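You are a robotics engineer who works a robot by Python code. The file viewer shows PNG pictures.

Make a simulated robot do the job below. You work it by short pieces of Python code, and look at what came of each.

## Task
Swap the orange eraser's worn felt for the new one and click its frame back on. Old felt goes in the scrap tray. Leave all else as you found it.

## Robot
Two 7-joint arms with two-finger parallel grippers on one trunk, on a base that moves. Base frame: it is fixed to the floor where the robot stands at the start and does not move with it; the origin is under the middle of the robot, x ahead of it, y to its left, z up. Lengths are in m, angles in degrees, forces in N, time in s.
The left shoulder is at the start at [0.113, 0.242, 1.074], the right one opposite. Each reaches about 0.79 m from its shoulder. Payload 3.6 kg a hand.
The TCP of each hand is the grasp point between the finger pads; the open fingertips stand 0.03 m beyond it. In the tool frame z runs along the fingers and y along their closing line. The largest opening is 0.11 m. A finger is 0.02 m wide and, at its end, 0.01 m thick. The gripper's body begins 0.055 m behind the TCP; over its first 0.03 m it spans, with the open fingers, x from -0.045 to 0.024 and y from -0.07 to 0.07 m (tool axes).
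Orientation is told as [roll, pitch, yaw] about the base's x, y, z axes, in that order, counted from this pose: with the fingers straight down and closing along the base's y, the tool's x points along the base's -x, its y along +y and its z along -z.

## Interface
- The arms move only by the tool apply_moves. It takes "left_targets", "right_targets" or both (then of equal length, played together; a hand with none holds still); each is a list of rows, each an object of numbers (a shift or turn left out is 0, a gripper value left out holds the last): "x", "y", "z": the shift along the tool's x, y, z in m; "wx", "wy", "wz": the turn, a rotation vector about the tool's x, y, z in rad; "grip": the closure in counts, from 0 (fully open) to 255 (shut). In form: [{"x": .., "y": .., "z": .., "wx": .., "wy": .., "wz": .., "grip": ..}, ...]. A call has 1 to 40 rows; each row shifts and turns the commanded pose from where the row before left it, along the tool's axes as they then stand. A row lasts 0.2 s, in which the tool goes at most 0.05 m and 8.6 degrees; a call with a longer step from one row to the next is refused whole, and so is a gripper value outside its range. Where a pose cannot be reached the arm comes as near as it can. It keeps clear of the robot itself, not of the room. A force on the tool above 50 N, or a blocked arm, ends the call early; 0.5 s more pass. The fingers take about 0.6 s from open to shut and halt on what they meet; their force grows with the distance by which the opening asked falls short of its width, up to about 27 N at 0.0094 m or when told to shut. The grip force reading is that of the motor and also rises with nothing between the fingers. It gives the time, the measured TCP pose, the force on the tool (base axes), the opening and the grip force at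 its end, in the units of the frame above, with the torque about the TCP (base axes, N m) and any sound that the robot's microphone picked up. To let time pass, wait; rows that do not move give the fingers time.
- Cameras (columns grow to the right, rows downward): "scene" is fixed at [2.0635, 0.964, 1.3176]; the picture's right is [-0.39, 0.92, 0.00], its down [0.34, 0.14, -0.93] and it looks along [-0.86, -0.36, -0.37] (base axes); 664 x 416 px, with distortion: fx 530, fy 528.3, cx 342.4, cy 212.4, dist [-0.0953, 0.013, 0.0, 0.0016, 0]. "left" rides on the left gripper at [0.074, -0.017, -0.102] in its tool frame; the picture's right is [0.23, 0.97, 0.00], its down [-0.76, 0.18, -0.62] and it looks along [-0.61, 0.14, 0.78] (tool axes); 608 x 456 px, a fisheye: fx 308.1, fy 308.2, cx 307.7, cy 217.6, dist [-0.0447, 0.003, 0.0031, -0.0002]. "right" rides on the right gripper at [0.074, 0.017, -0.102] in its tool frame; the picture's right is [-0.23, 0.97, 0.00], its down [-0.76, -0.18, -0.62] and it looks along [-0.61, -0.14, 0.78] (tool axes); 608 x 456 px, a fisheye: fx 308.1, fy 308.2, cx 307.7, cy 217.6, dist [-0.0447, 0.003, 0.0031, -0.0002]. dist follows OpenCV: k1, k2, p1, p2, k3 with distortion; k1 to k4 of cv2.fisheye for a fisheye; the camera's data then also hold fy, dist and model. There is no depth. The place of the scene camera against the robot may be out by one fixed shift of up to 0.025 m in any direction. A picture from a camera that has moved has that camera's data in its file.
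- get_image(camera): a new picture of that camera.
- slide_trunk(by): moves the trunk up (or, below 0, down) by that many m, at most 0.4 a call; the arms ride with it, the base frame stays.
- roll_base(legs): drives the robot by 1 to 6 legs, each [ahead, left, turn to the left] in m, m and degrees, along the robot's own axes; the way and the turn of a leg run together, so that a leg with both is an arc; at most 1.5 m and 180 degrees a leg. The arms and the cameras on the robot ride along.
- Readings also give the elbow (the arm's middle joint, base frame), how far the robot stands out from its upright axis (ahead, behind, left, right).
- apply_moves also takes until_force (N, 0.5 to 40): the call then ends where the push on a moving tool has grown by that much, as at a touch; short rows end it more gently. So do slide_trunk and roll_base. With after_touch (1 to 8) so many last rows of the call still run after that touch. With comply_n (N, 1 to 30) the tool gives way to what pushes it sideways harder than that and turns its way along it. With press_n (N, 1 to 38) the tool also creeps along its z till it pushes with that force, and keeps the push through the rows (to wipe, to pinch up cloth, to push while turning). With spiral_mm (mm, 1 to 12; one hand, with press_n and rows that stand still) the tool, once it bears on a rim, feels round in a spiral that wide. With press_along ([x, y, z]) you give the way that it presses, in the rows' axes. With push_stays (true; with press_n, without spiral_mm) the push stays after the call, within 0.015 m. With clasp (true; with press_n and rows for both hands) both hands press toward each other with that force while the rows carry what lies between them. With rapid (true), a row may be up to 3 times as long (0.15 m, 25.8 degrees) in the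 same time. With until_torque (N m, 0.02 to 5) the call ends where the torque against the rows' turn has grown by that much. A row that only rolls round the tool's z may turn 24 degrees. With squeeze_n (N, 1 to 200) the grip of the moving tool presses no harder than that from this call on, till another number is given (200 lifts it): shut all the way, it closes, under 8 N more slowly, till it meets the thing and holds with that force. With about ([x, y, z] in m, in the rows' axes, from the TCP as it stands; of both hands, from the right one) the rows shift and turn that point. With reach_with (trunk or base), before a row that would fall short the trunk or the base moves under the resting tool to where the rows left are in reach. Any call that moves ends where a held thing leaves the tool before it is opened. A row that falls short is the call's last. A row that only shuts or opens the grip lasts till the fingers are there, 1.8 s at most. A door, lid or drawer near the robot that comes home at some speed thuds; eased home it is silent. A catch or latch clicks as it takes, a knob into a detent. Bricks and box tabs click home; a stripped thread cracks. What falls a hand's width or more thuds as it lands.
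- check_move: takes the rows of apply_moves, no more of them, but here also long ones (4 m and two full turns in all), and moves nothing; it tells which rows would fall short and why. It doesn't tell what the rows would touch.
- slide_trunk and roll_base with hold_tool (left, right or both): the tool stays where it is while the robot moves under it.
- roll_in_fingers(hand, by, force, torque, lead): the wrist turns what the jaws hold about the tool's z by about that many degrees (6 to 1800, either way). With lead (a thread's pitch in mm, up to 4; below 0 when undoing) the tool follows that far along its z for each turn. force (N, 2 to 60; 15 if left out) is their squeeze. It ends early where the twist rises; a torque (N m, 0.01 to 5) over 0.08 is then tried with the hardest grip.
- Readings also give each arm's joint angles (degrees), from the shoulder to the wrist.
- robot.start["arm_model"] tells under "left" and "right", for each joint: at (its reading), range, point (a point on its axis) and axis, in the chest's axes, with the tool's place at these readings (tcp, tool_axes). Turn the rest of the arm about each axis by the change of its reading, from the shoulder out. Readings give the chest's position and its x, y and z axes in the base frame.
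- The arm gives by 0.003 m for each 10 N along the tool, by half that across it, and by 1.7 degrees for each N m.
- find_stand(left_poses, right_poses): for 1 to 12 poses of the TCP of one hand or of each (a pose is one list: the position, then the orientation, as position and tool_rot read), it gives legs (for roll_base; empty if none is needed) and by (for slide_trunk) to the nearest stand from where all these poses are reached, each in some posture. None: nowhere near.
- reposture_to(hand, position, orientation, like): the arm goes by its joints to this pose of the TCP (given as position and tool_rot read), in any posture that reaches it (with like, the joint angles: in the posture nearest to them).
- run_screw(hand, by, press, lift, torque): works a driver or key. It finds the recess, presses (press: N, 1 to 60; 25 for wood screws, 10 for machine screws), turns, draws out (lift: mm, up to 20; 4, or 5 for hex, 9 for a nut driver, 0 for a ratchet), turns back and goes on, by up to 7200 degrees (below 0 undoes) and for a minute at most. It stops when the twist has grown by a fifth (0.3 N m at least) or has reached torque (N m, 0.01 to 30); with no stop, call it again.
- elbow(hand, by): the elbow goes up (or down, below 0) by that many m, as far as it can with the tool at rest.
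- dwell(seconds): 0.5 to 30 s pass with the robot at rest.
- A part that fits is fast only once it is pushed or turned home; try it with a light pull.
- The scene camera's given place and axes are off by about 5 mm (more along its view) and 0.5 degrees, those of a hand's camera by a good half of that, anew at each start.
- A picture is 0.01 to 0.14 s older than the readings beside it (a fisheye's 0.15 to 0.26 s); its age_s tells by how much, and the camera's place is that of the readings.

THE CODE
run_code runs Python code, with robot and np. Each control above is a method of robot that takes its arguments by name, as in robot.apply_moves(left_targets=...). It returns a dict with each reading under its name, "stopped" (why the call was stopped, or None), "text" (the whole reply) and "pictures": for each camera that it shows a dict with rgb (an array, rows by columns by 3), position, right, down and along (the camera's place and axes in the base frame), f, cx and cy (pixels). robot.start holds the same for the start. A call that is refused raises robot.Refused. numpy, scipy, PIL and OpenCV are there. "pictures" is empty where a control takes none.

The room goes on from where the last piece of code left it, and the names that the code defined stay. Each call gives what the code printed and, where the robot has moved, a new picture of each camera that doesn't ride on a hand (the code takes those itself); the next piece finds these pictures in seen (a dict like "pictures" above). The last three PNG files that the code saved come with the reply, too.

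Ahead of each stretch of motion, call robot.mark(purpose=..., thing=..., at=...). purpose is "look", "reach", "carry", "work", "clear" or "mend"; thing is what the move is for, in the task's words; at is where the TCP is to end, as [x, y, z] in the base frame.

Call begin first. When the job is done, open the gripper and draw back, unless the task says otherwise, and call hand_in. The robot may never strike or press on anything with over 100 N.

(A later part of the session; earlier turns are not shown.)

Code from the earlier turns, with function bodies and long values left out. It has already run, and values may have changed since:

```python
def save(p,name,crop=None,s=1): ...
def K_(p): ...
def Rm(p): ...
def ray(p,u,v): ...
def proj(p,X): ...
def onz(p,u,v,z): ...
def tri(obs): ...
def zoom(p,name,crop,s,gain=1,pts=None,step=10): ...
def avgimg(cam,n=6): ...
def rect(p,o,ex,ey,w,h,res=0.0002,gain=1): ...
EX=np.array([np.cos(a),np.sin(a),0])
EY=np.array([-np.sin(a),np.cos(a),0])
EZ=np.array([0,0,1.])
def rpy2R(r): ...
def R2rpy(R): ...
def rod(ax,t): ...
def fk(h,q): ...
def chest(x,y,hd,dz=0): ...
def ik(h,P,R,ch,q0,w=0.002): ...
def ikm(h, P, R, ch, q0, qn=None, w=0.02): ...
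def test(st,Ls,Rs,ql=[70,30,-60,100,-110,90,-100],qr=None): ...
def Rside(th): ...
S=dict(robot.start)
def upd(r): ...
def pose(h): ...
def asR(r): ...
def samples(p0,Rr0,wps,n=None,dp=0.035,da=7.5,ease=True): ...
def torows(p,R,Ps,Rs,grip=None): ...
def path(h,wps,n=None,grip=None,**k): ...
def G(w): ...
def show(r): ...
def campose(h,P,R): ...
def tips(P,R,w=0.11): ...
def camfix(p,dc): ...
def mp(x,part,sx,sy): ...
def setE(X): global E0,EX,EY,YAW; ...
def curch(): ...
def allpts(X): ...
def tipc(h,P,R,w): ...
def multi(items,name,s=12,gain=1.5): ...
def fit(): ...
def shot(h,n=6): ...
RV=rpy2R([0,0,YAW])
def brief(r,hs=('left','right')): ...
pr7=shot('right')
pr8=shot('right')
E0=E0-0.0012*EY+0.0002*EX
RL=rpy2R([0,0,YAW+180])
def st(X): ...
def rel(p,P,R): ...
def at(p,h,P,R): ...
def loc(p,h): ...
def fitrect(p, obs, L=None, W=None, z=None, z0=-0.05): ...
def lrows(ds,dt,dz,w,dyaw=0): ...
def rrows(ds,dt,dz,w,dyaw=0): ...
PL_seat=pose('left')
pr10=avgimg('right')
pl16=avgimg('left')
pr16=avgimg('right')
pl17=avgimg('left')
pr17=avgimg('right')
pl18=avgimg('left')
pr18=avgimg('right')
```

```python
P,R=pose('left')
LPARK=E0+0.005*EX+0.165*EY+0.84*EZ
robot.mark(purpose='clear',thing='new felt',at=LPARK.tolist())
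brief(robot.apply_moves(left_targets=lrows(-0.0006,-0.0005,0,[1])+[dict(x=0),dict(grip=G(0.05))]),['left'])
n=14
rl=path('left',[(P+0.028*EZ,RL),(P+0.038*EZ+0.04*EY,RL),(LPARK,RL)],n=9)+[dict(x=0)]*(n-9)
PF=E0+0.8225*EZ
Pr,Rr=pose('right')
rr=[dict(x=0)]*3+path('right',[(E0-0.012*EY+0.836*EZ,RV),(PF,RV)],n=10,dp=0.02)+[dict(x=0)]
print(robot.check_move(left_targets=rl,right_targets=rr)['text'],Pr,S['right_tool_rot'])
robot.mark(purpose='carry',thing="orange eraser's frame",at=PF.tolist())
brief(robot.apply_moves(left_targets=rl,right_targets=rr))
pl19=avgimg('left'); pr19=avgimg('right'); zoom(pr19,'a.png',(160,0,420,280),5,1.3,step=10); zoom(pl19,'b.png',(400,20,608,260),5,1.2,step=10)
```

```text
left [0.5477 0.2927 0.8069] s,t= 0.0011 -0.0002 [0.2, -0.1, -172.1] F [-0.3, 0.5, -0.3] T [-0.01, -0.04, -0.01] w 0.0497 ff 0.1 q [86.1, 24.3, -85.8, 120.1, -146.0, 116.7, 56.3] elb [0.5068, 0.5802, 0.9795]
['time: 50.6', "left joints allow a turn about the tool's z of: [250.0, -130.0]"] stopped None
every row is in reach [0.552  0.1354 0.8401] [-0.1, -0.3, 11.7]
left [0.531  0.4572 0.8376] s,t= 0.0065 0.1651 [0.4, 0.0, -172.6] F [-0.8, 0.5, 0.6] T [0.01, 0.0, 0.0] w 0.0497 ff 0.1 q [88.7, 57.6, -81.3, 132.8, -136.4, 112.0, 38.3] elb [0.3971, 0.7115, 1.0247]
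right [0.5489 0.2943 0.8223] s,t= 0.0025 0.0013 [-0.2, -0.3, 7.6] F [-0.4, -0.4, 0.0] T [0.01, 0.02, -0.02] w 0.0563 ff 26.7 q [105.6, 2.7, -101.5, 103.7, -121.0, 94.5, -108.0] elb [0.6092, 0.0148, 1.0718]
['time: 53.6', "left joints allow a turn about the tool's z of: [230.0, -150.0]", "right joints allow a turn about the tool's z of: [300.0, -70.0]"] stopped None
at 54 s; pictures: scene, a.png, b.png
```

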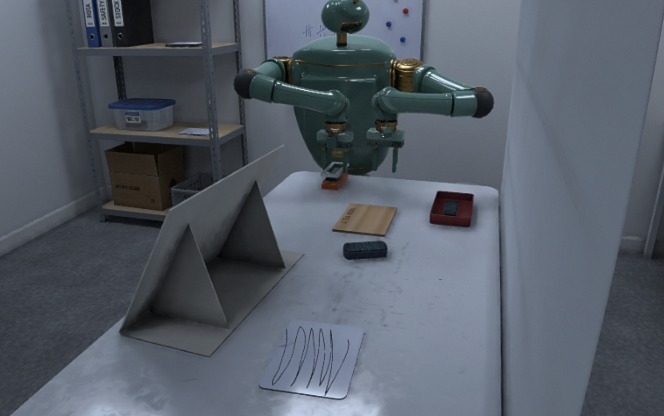

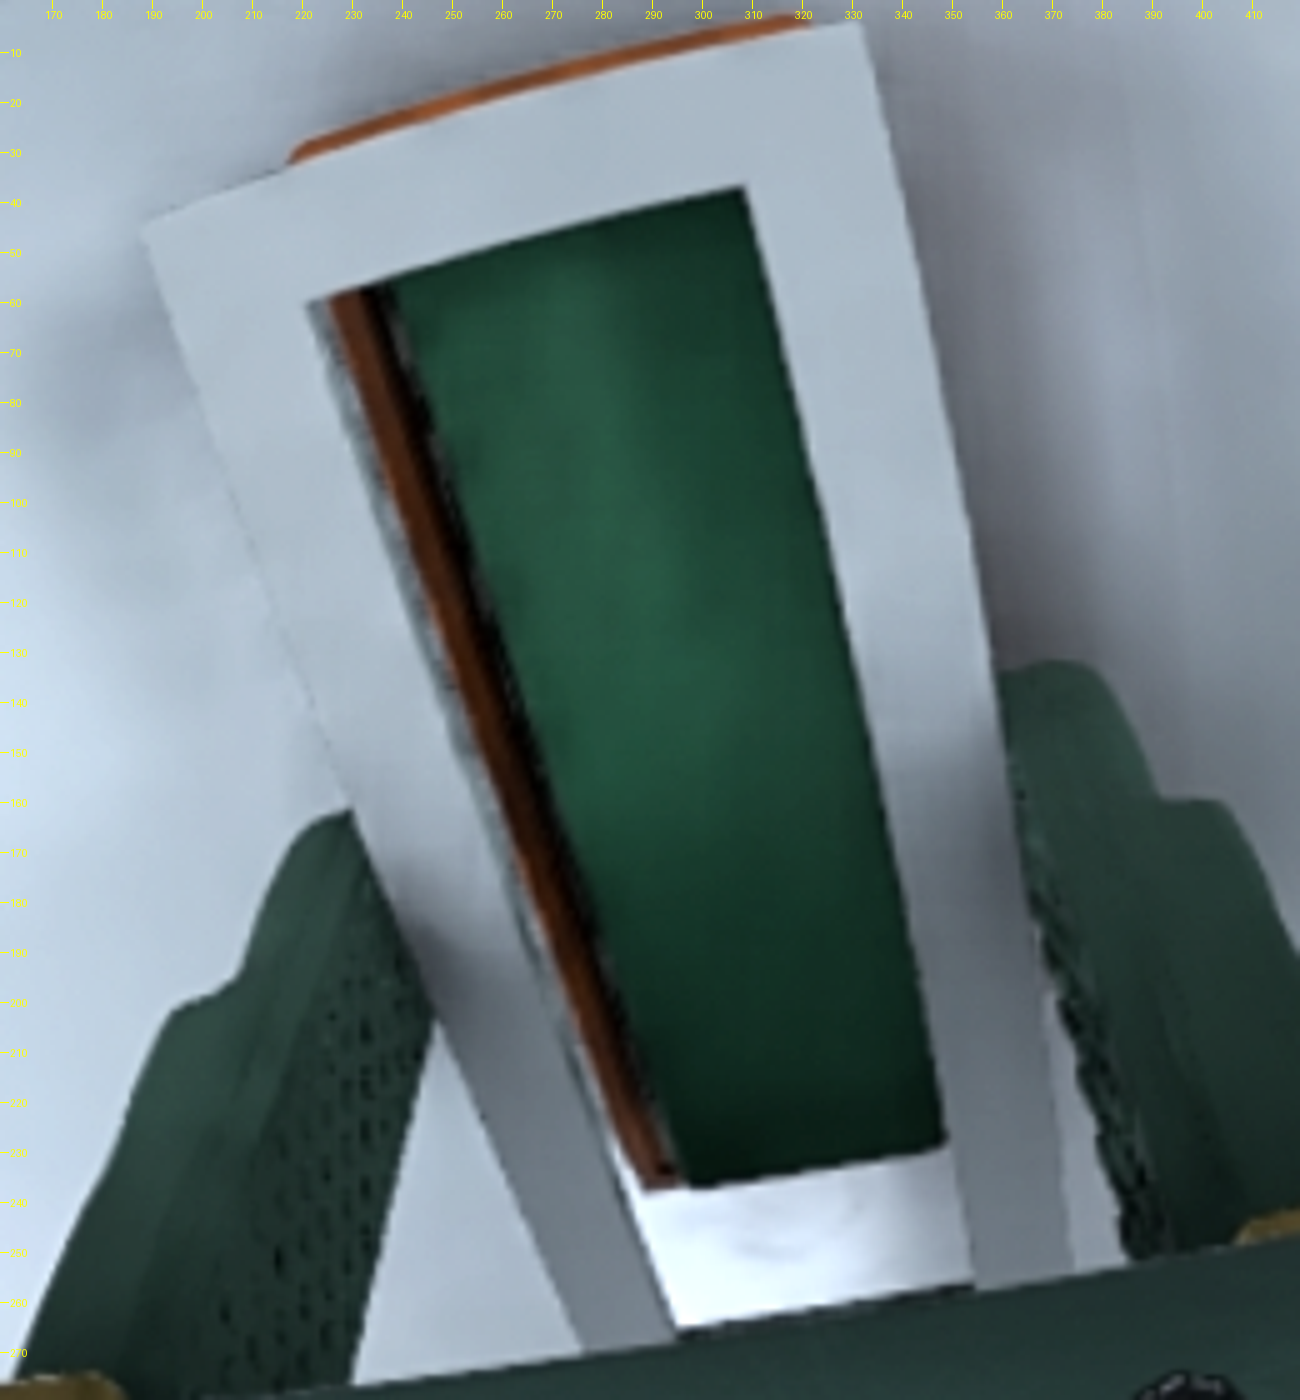

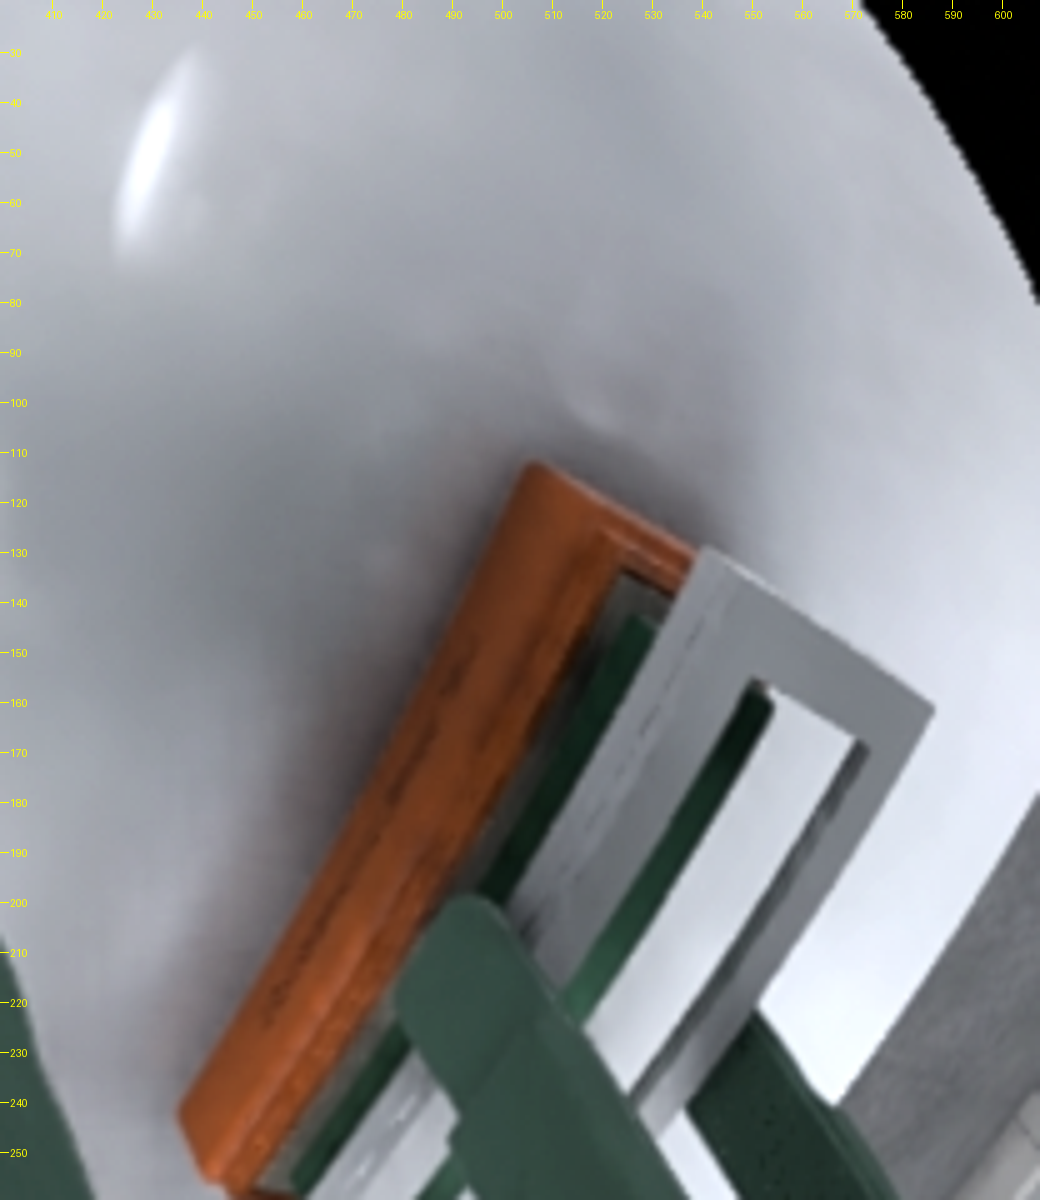

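```python
q=loc(pr19,'right'); zf=-0.0192
print('window',[onz(q,u,v,zf)[:2] for u,v in [(220.3,60),(308.3,36.2),(295,265),(354.3,256)]])
print('outer',[onz(q,u,v,zf)[:2] for u,v in [(187.3,44.5),(331.3,3.2),(276,270),(374,253)]])
for dz in (0.021,0.023,0.025):
    print(dz,'body near end',[onz(q,u,v,zf-dz-0.011)[:2] for u,v in [(222,27.3),(270,11.5),(315,2)]])
    print('   rim outer',[onz(q,u,v,zf-dz-0.0045)[:2] for u,v in [(225,59),(288.3,237.7)]],'inner',[onz(q,u,v,zf-dz-0.0045)[:2] for u,v in [(231,57),(290.5,234.5)]])
    print('   felt far',[onz(q,u,v,zf-dz+0.007)[:2] for u,v in [(297,237.5),(349,228.5),(238.5,55)]])
q8=loc(pr8,'right'); dz=0.032
print('ref rim outer',[onz(q8,u,v,zf-dz-0.0045)[:2] for u,v in [(227,58),(289.3,234.8)]],'felt',[onz(q8,u,v,zf-dz+0.007)[:2] for u,v in [(298,234.5),(348,225.5)]])
ql=loc(pl19,'left'); zl=0.8385
print('L body',[onz(ql,u,v,.752-zl)[:2] for u,v in [(505.5,110.5),(434.8,242)]])
print('L frame',fitrect(ql,[(1,1,547,133),(1,-1,586.7,161.5)],L=0.1397,W=0.0563,z=0.803-zl), [onz(ql,u,v,.794-zl)[:2] for u,v in [(540.3,128.3),(502,200),(461,259)]])
multi([(pr19,(205,15,255,75),None),(pr19,(275,215,360,275),None)],'a.png',10,1.5)
```

```text
window [array([-0.0581, -0.0175]), array([-0.0581,  0.0168]), array([ 0.0562, -0.0167]), array([0.0568, 0.0168])]
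outer [array([-0.0691, -0.0282]), array([-0.0694,  0.0278]), array([ 0.058 , -0.0284]), array([0.0573, 0.0279])]
0.021 body near end [array([-0.0716, -0.0214]), array([-0.0722,  0.0024]), array([-0.0719,  0.0234])]
   rim outer [array([-0.0558, -0.0229]), array([ 0.0576, -0.022 ])] inner [array([-0.0558, -0.0199]), array([ 0.0553, -0.0199])]
   felt far [array([ 0.0485, -0.0138]), array([0.0486, 0.0165]), array([-0.0566, -0.0134])]
0.023 body near end [array([-0.0717, -0.022 ]), array([-0.0723,  0.0022]), array([-0.072 ,  0.0234])]
   rim outer [array([-0.0556, -0.0235]), array([ 0.0594, -0.0225])] inner [array([-0.0557, -0.0204]), array([ 0.057 , -0.0205])]
   felt far [array([ 0.0503, -0.0143]), array([0.0504, 0.0164]), array([-0.0565, -0.0139])]
0.025 body near end [array([-0.0717, -0.0225]), array([-0.0724,  0.002 ]), array([-0.072 ,  0.0235])]
   rim outer [array([-0.0555, -0.024 ]), array([ 0.0611, -0.0231])] inner [array([-0.0555, -0.0209]), array([ 0.0588, -0.021 ])]
   felt far [array([ 0.052 , -0.0148]), array([0.0521, 0.0164]), array([-0.0563, -0.0144])]
ref rim outer [array([-0.0551, -0.0249]), array([ 0.0649, -0.0237])] felt [array([ 0.0559, -0.0153]), array([0.0558, 0.0161])]
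L body [array([ 0.0602, -0.1367]), array([-0.0739, -0.1371])]
L frame (array([-0.0045, -0.1634, -0.5789, -0.0355,  0.1397,  0.0563]), np.float64(0.66)) [array([ 0.0652, -0.1371]), array([ 0.0064, -0.1377]), array([-0.0527, -0.1364])]
at 54 s; pictures: t.png, a.png
```

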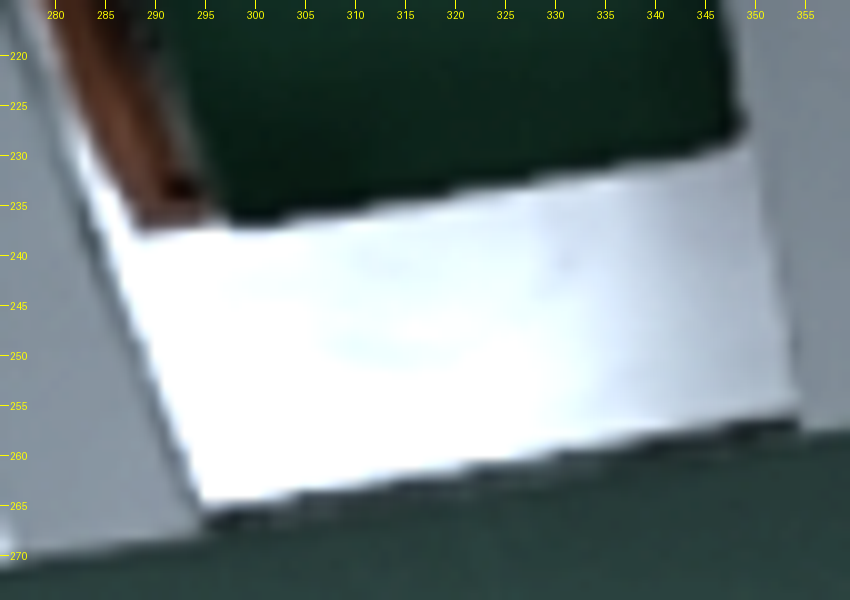

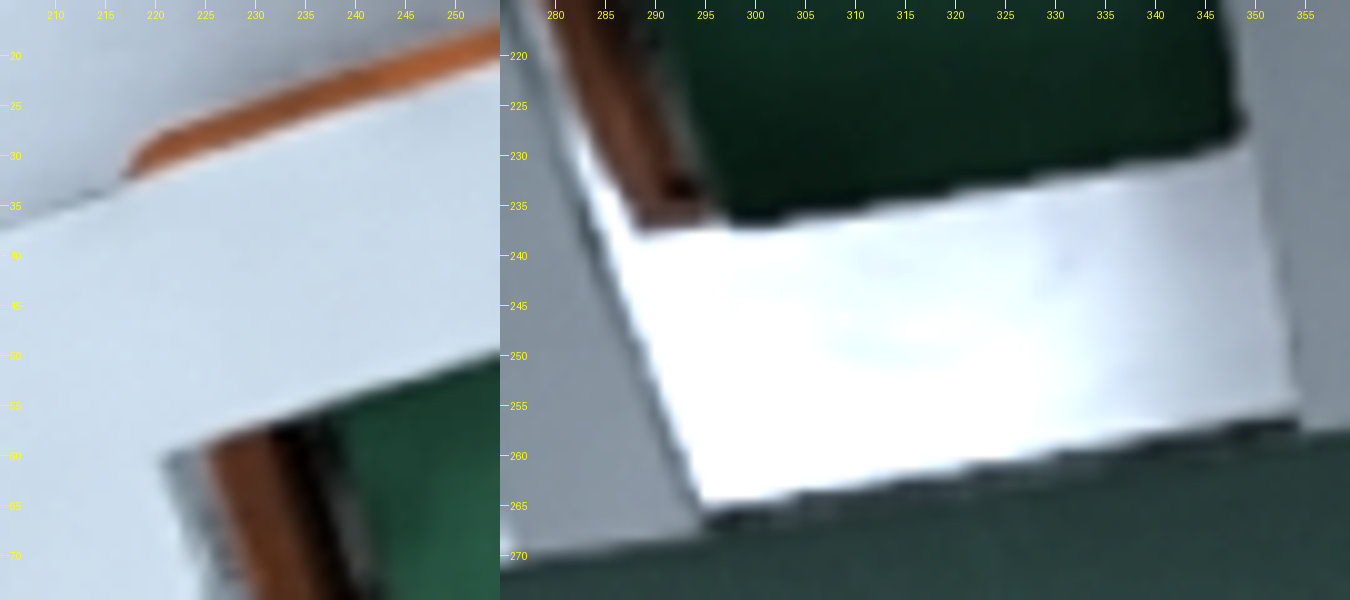

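```python
robot.mark(purpose='carry',thing="orange eraser's frame",at=(E0+0.7993*EZ).tolist())
brief(robot.apply_moves(right_targets=rrows(-0.0045,0.0003,-0.004,[1,1])+rrows(0,0,-0.005,[1,1])+[dict(x=0)]),['right'])
pl20=avgimg('left'); pr20=avgimg('right'); zoom(pr20,'a.png',(160,0,420,280),5,1.3,step=10); zoom(pl20,'b.png',(420,90,608,280),6,1.2,step=10)
save(rect(loc(pr20,'right'),np.array([-0.08,0.035,zf-0.016+0.007]),[1,0,0],[0,-1,0],0.16,0.07,0.00012,1.6),'c.png')
```

```text
right [0.5438 0.2931 0.8138] s,t= -0.0028 0.0007 [-0.2, -0.3, 7.7] F [-0.4, 0.6, 0.0] T [0.0, 0.03, 0.01] w 0.0563 ff 26.6 q [104.7, 2.5, -102.2, 104.4, -121.9, 93.8, -106.7] elb [0.6049, 0.0193, 1.0661]
['time: 54.7', "right joints allow a turn about the tool's z of: [300.0, -70.0]"] stopped None
at 55 s; pictures: scene, a.png, b.png, c.png
```

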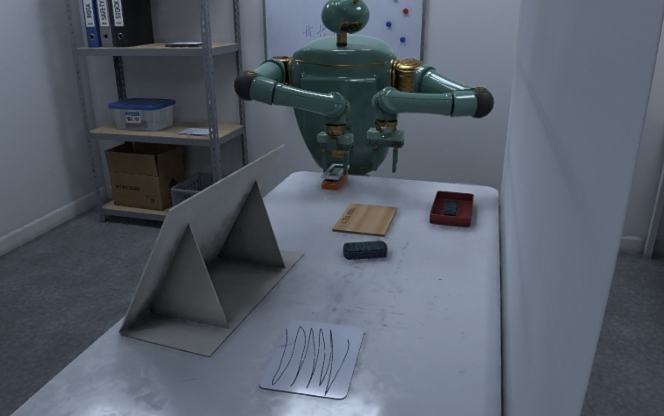

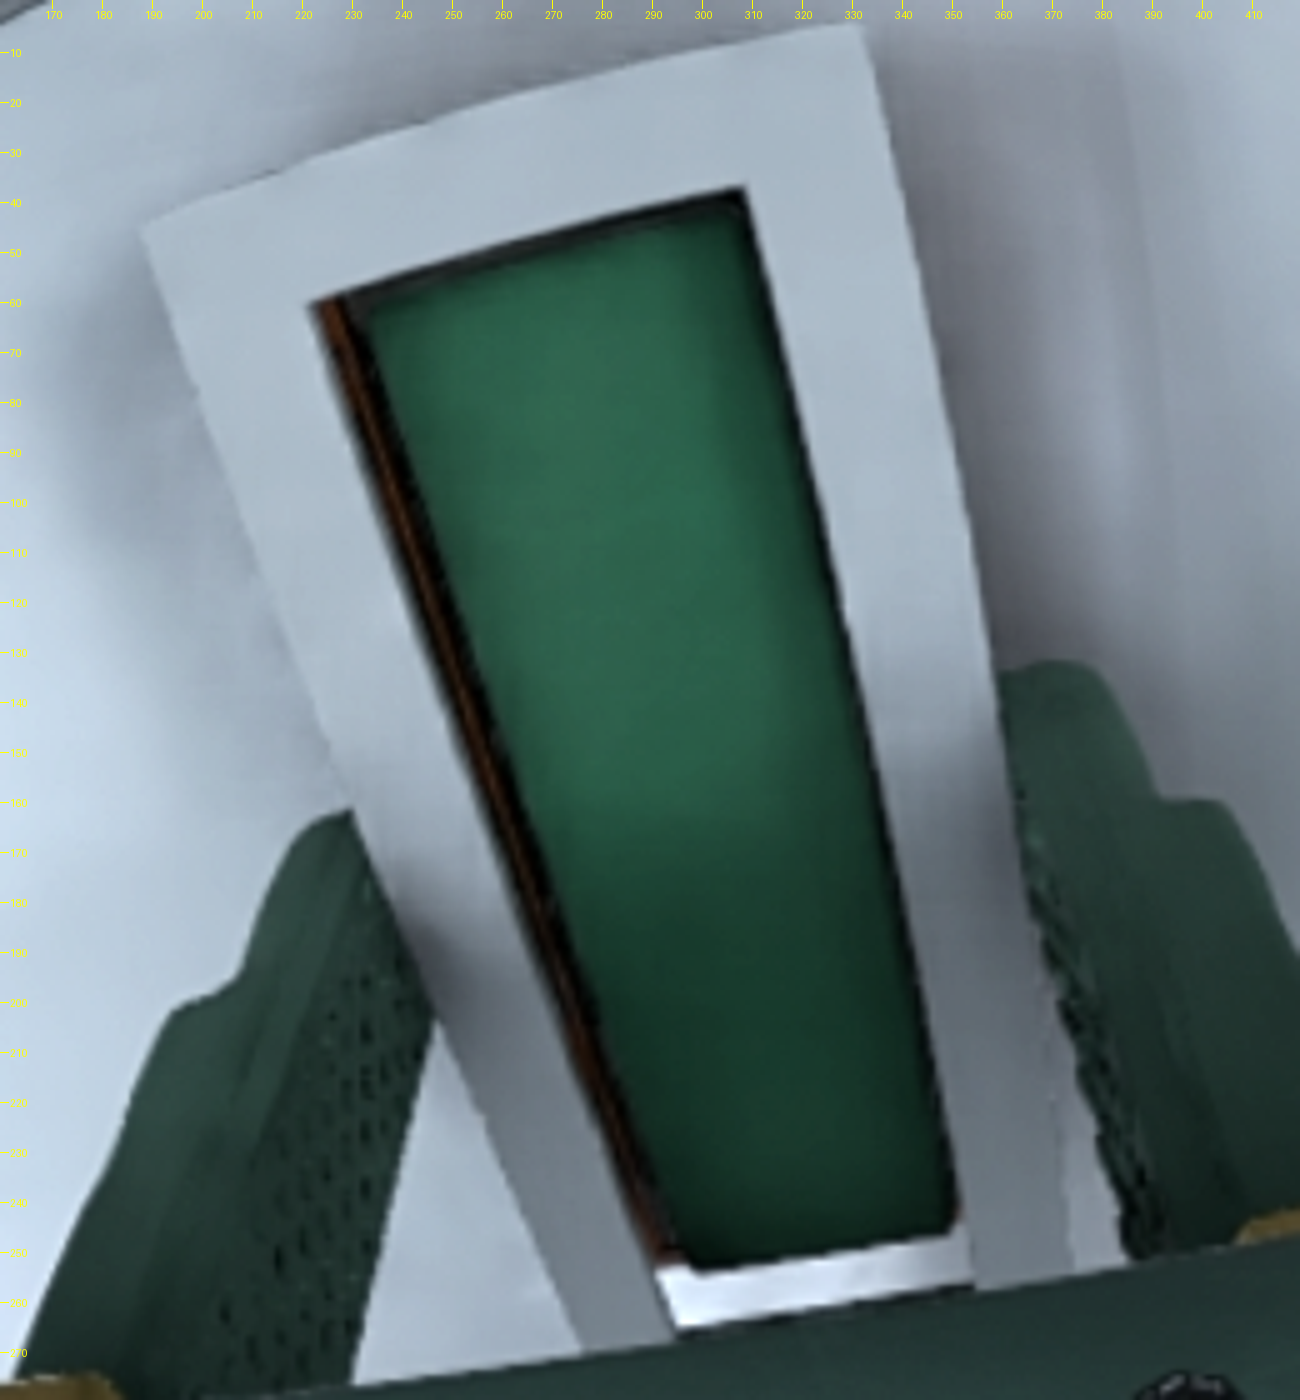

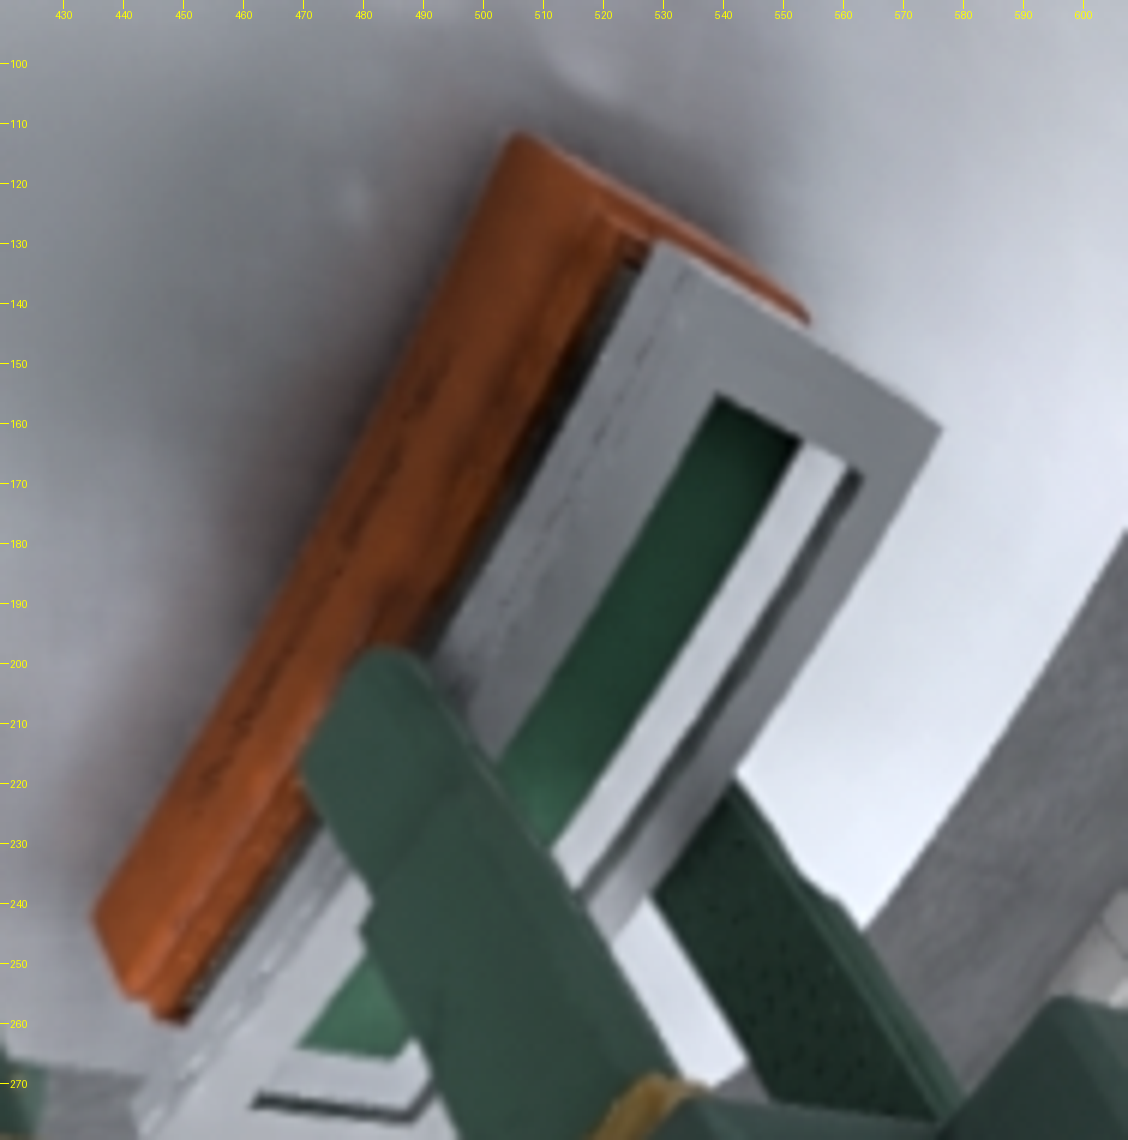

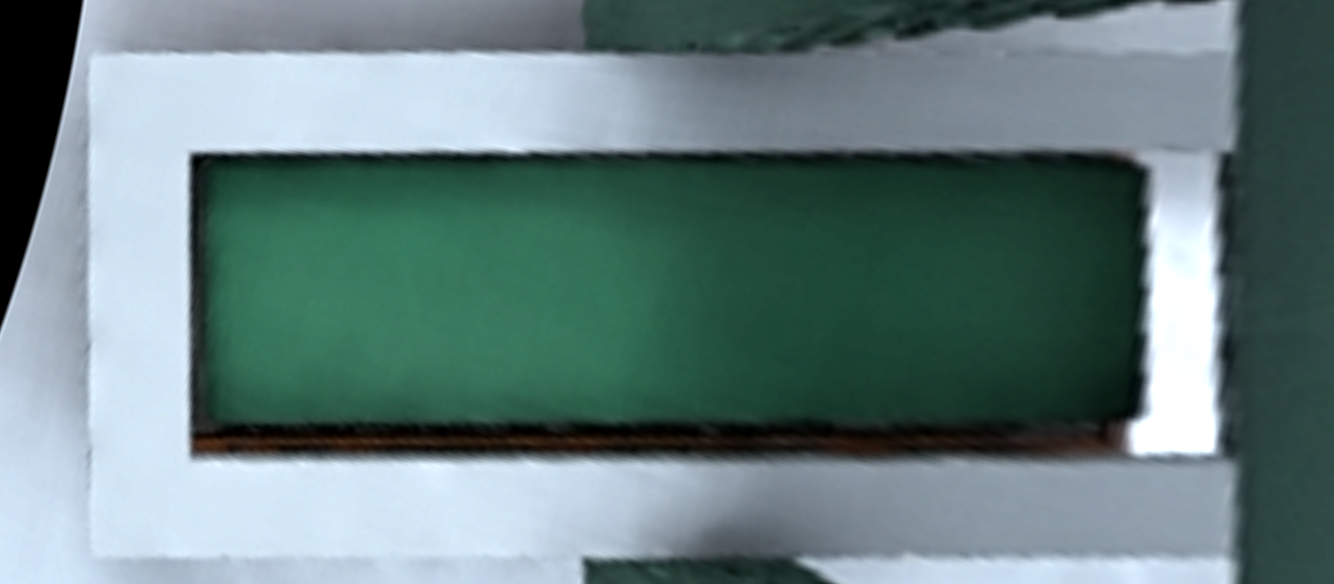

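```python
robot.mark(purpose='carry',thing="orange eraser's frame",at=(E0+0.7993*EZ).tolist())
brief(robot.apply_moves(right_targets=rrows(0.001,0,-0.001,[1])+rrows(0,0,-0.009,[1]*4)+rrows(0,0,-0.009,[1]*7),until_force=4),['right'])
pl21=avgimg('left'); pr21=avgimg('right'); zoom(pr21,'a.png',(160,0,420,280),5,1.3,step=10); zoom(pl21,'b.png',(420,90,608,280),6,1.2,step=10)
```

```text
right [0.5451 0.2911 0.8084] s,t= -0.0017 -0.0014 [-0.2, -0.3, 7.6] F [0.3, 0.4, -0.1] T [0.04, 0.01, 0.01] w 0.0563 ff 26.9 q [103.2, 2.8, -102.0, 104.2, -123.5, 94.5, -107.2] elb [0.6068, 0.0157, 1.0551]
['time: 56.4', "right joints allow a turn about the tool's z of: [300.0, -70.0]", "stopped in row 6 (right hand): the force on the tool changed by as much as was asked; the commanded pose now lies on the row's line, as far along as the tool got"] stopped stopped in row 6 (right hand): the force on the tool changed by as much as was asked; the commanded pose now lies on the row's line, as far along as the tool got
at 56 s; pictures: scene, a.png, b.png
```

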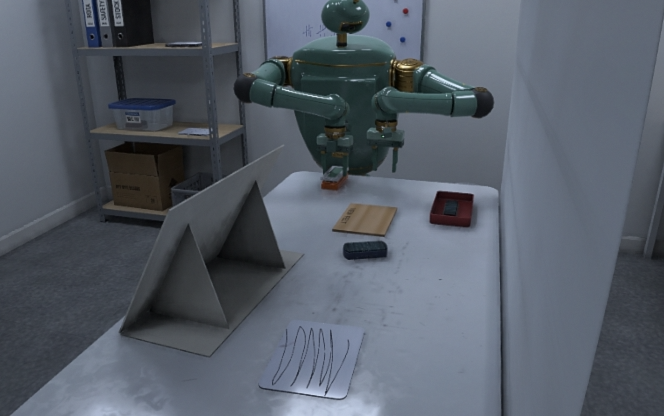

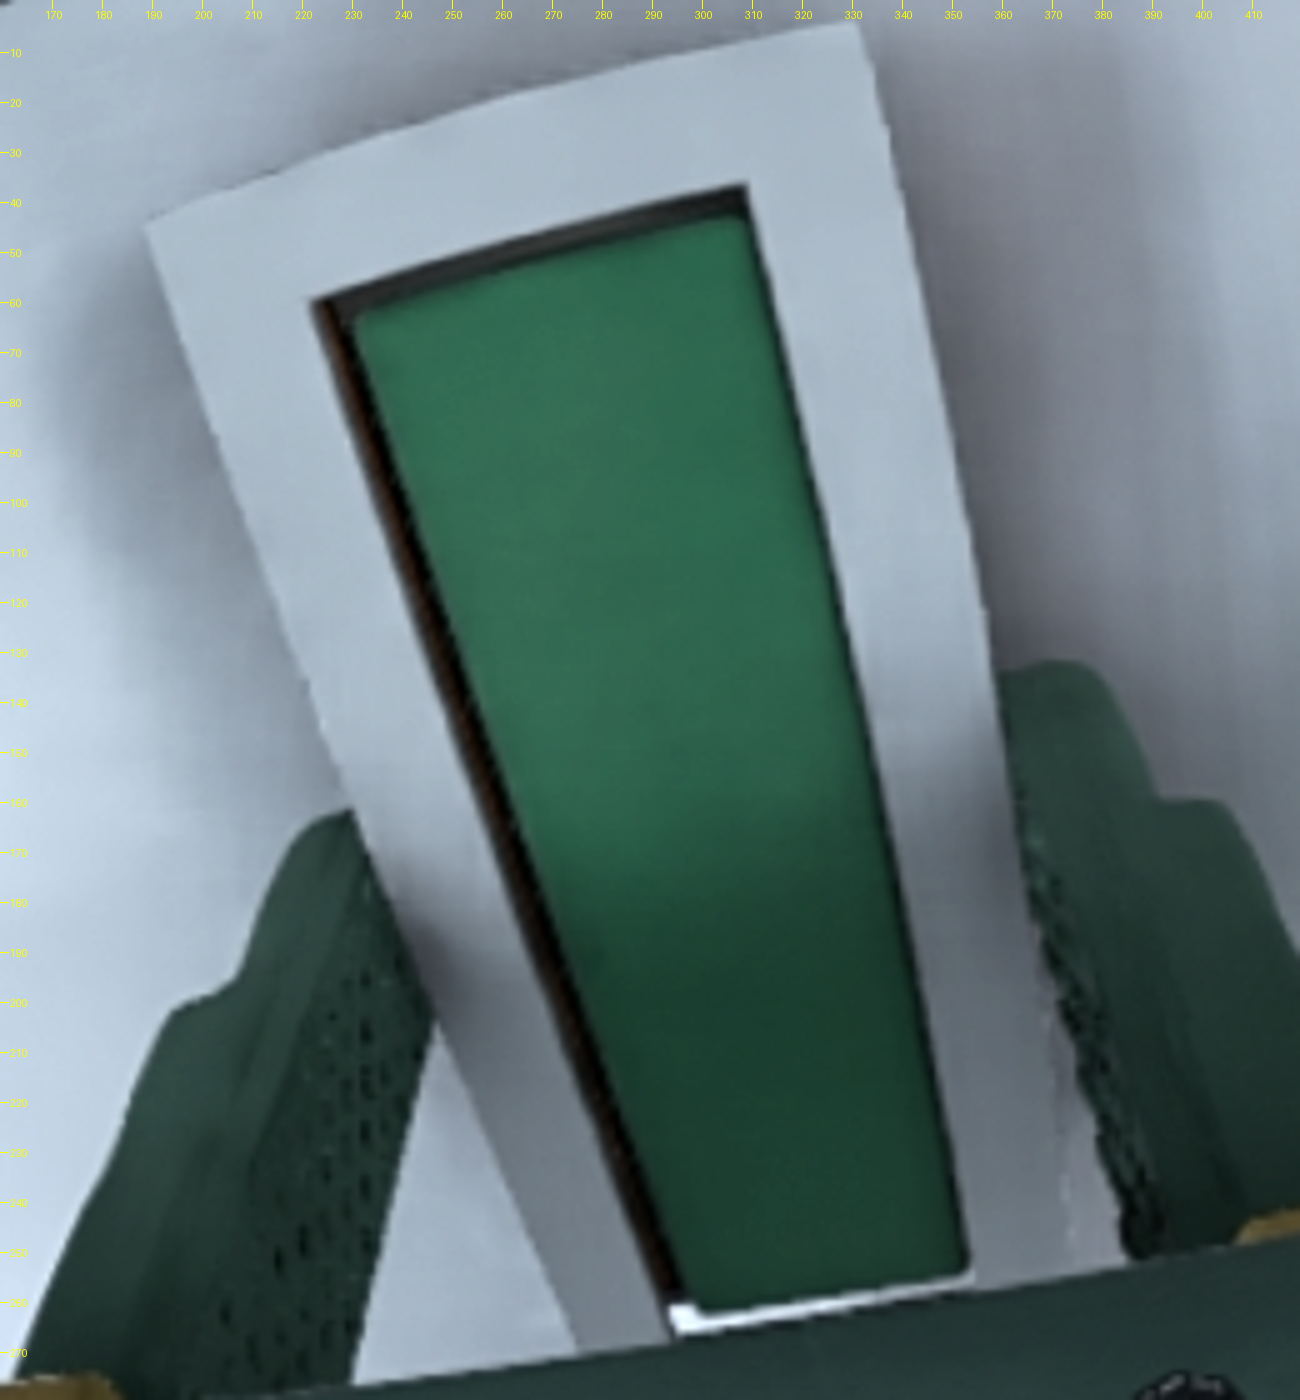

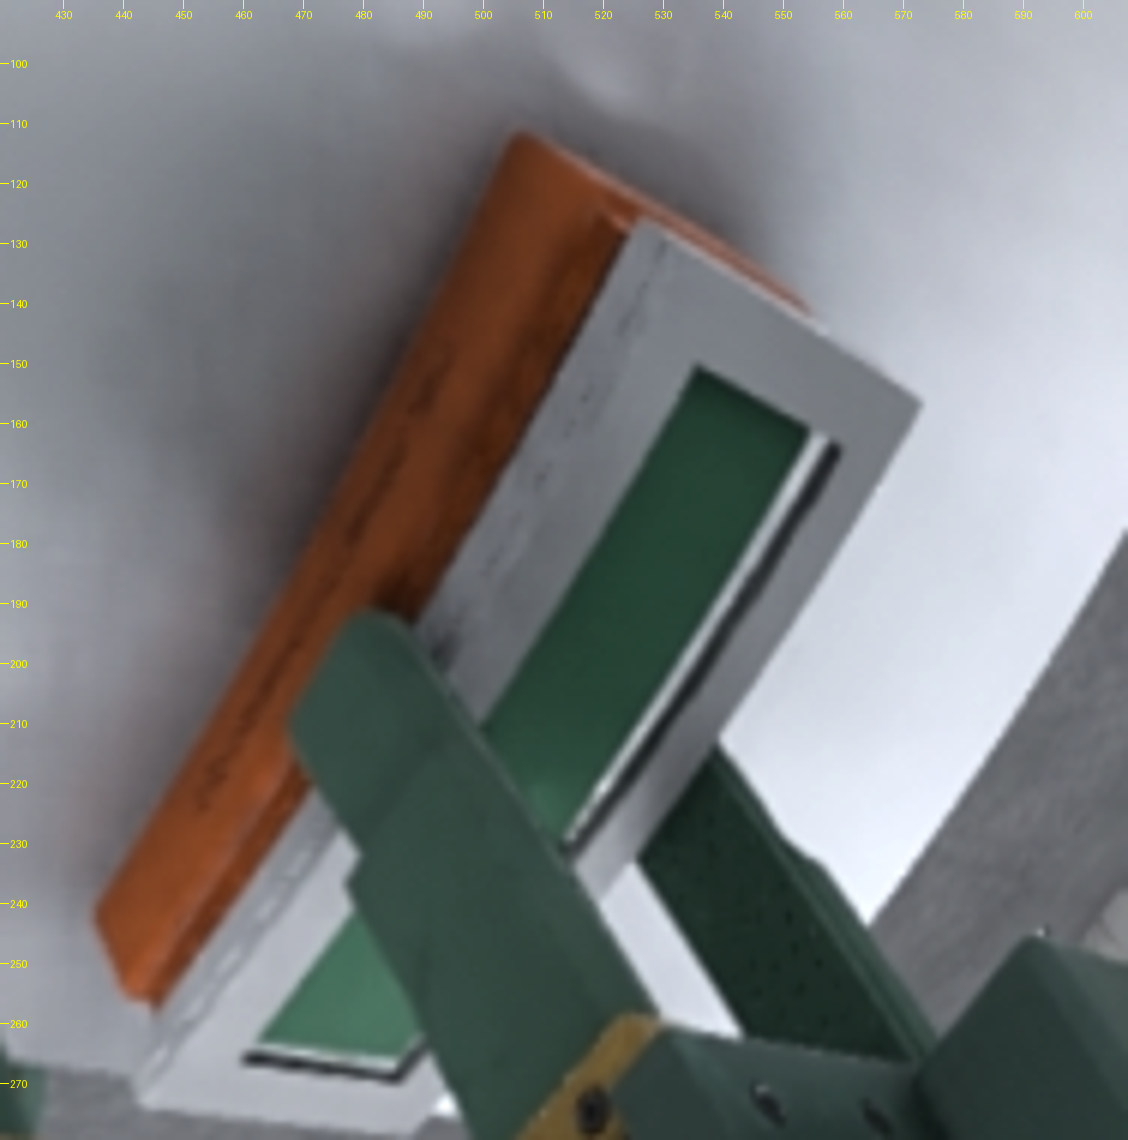

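```python
q=loc(pr21,'right'); print(q['position'])
print('window',[onz(q,u,v,zf)[:2] for u,v in [(220.5,59.3),(308.8,35.6),(294.5,266.5),(354.3,256.5)]])
for d in (0.003,0.0045):
    print('felt',[onz(q,u,v,zf-d)[:2] for u,v in [(229.5,63.5),(308.3,42),(299,262.5),(352.7,253.5)]])
a=rect(q,np.array([-0.08,0.035,zf-0.004]),[1,0,0],[0,-1,0],0.16,0.07,0.00012,1.8); b=rect(loc(pr7,'right'),np.array([-0.08,0.035,zf-0.004]),[1,0,0],[0,-1,0],0.16,0.07,0.00012,2.5)
save(np.vstack([a,b]),'c.png')
multi([(pr21,(290,25,330,70),None),(pr21,(285,225,365,275),None)],'a.png',12,1.6)
```

```text
[-0.0677  0.0178  0.0976]
window [array([-0.0584, -0.0173]), array([-0.0583,  0.017 ]), array([ 0.0574, -0.0173]), array([0.0572, 0.0168])]
felt [array([-0.0553, -0.0153]), array([-0.0556,  0.0163]), array([ 0.0578, -0.0148]), array([0.0578, 0.0162])]
felt [array([-0.0551, -0.0157]), array([-0.0554,  0.0162]), array([ 0.0594, -0.0152]), array([0.0594, 0.0161])]
at 56 s; pictures: c.png, t.png, a.png
```

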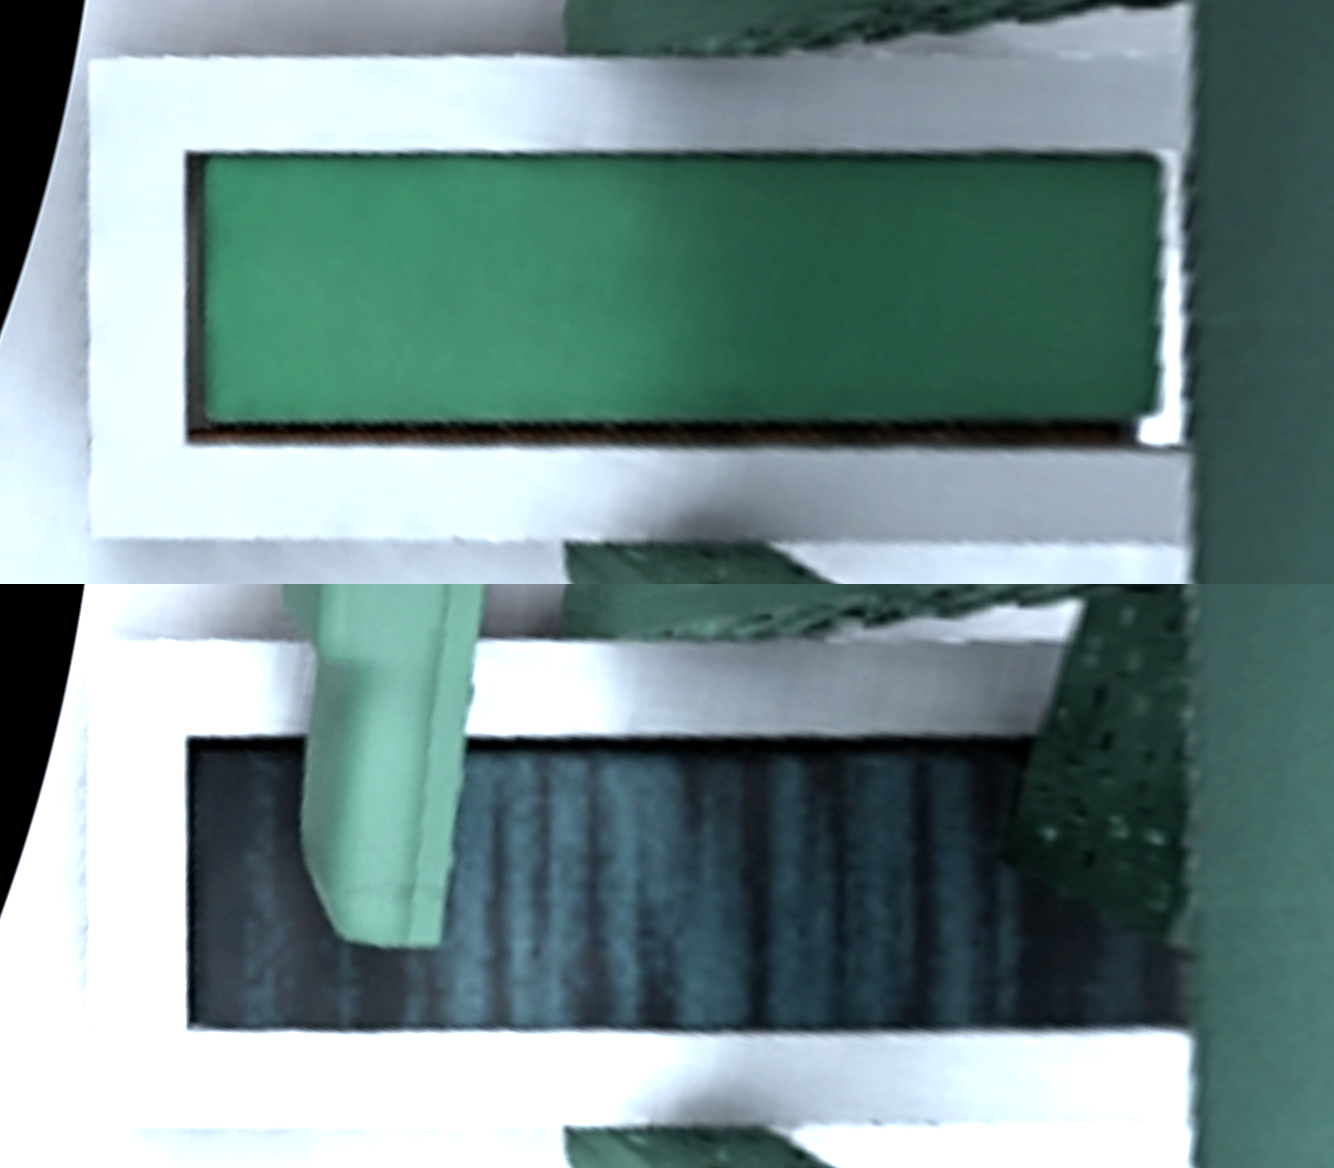

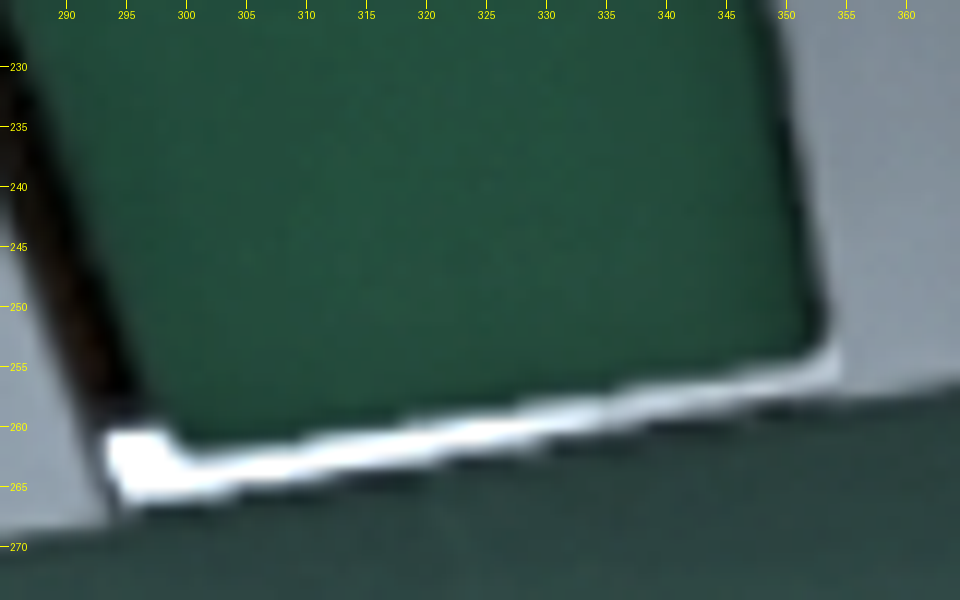

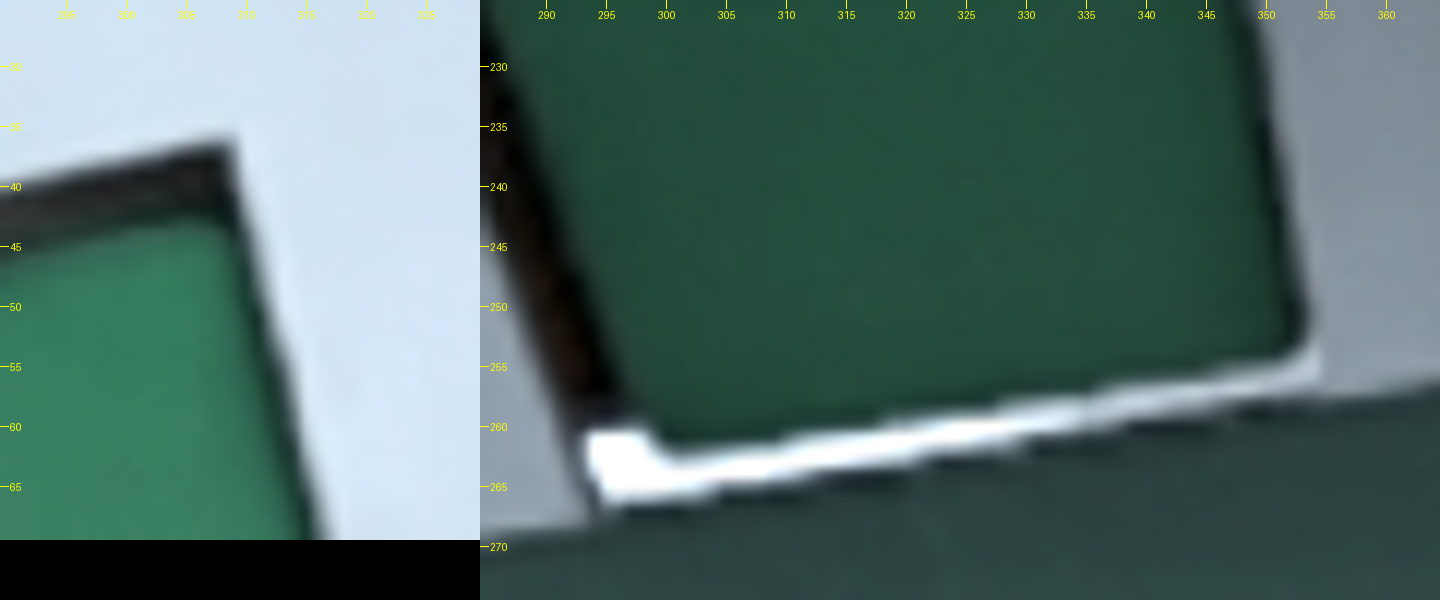

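```python
robot.mark(purpose='carry',thing="orange eraser's frame",at=(E0+0.7993*EZ).tolist())
brief(robot.apply_moves(right_targets=rrows(0.0017,0.0005,0,[1,1])+rrows(0,0,-0.014,[1]*10),until_force=4),['right'])
pl22=avgimg('left'); pr22=avgimg('right'); zoom(pr22,'a.png',(160,0,420,280),5,1.3,step=10); zoom(pl22,'b.png',(420,90,608,280),6,1.2,step=10)
```

```text
right [0.5464 0.2934 0.8057] s,t= -0.0001 0.0007 [-0.2, -0.3, 7.6] F [-0.1, -0.7, -0.1] T [0.01, 0.01, -0.03] w 0.0563 ff 26.8 q [103.1, 2.6, -102.2, 103.6, -123.5, 94.3, -107.4] elb [0.6073, 0.0148, 1.0533]
['time: 58.1', "right joints allow a turn about the tool's z of: [300.0, -70.0]", "stopped in row 6 (right hand): the force on the tool changed by as much as was asked; the commanded pose now lies on the row's line, as far along as the tool got"] stopped stopped in row 6 (right hand): the force on the tool changed by as much as was asked; the commanded pose now lies on the row's line, as far along as the tool got
at 58 s; pictures: scene, a.png, b.png
```

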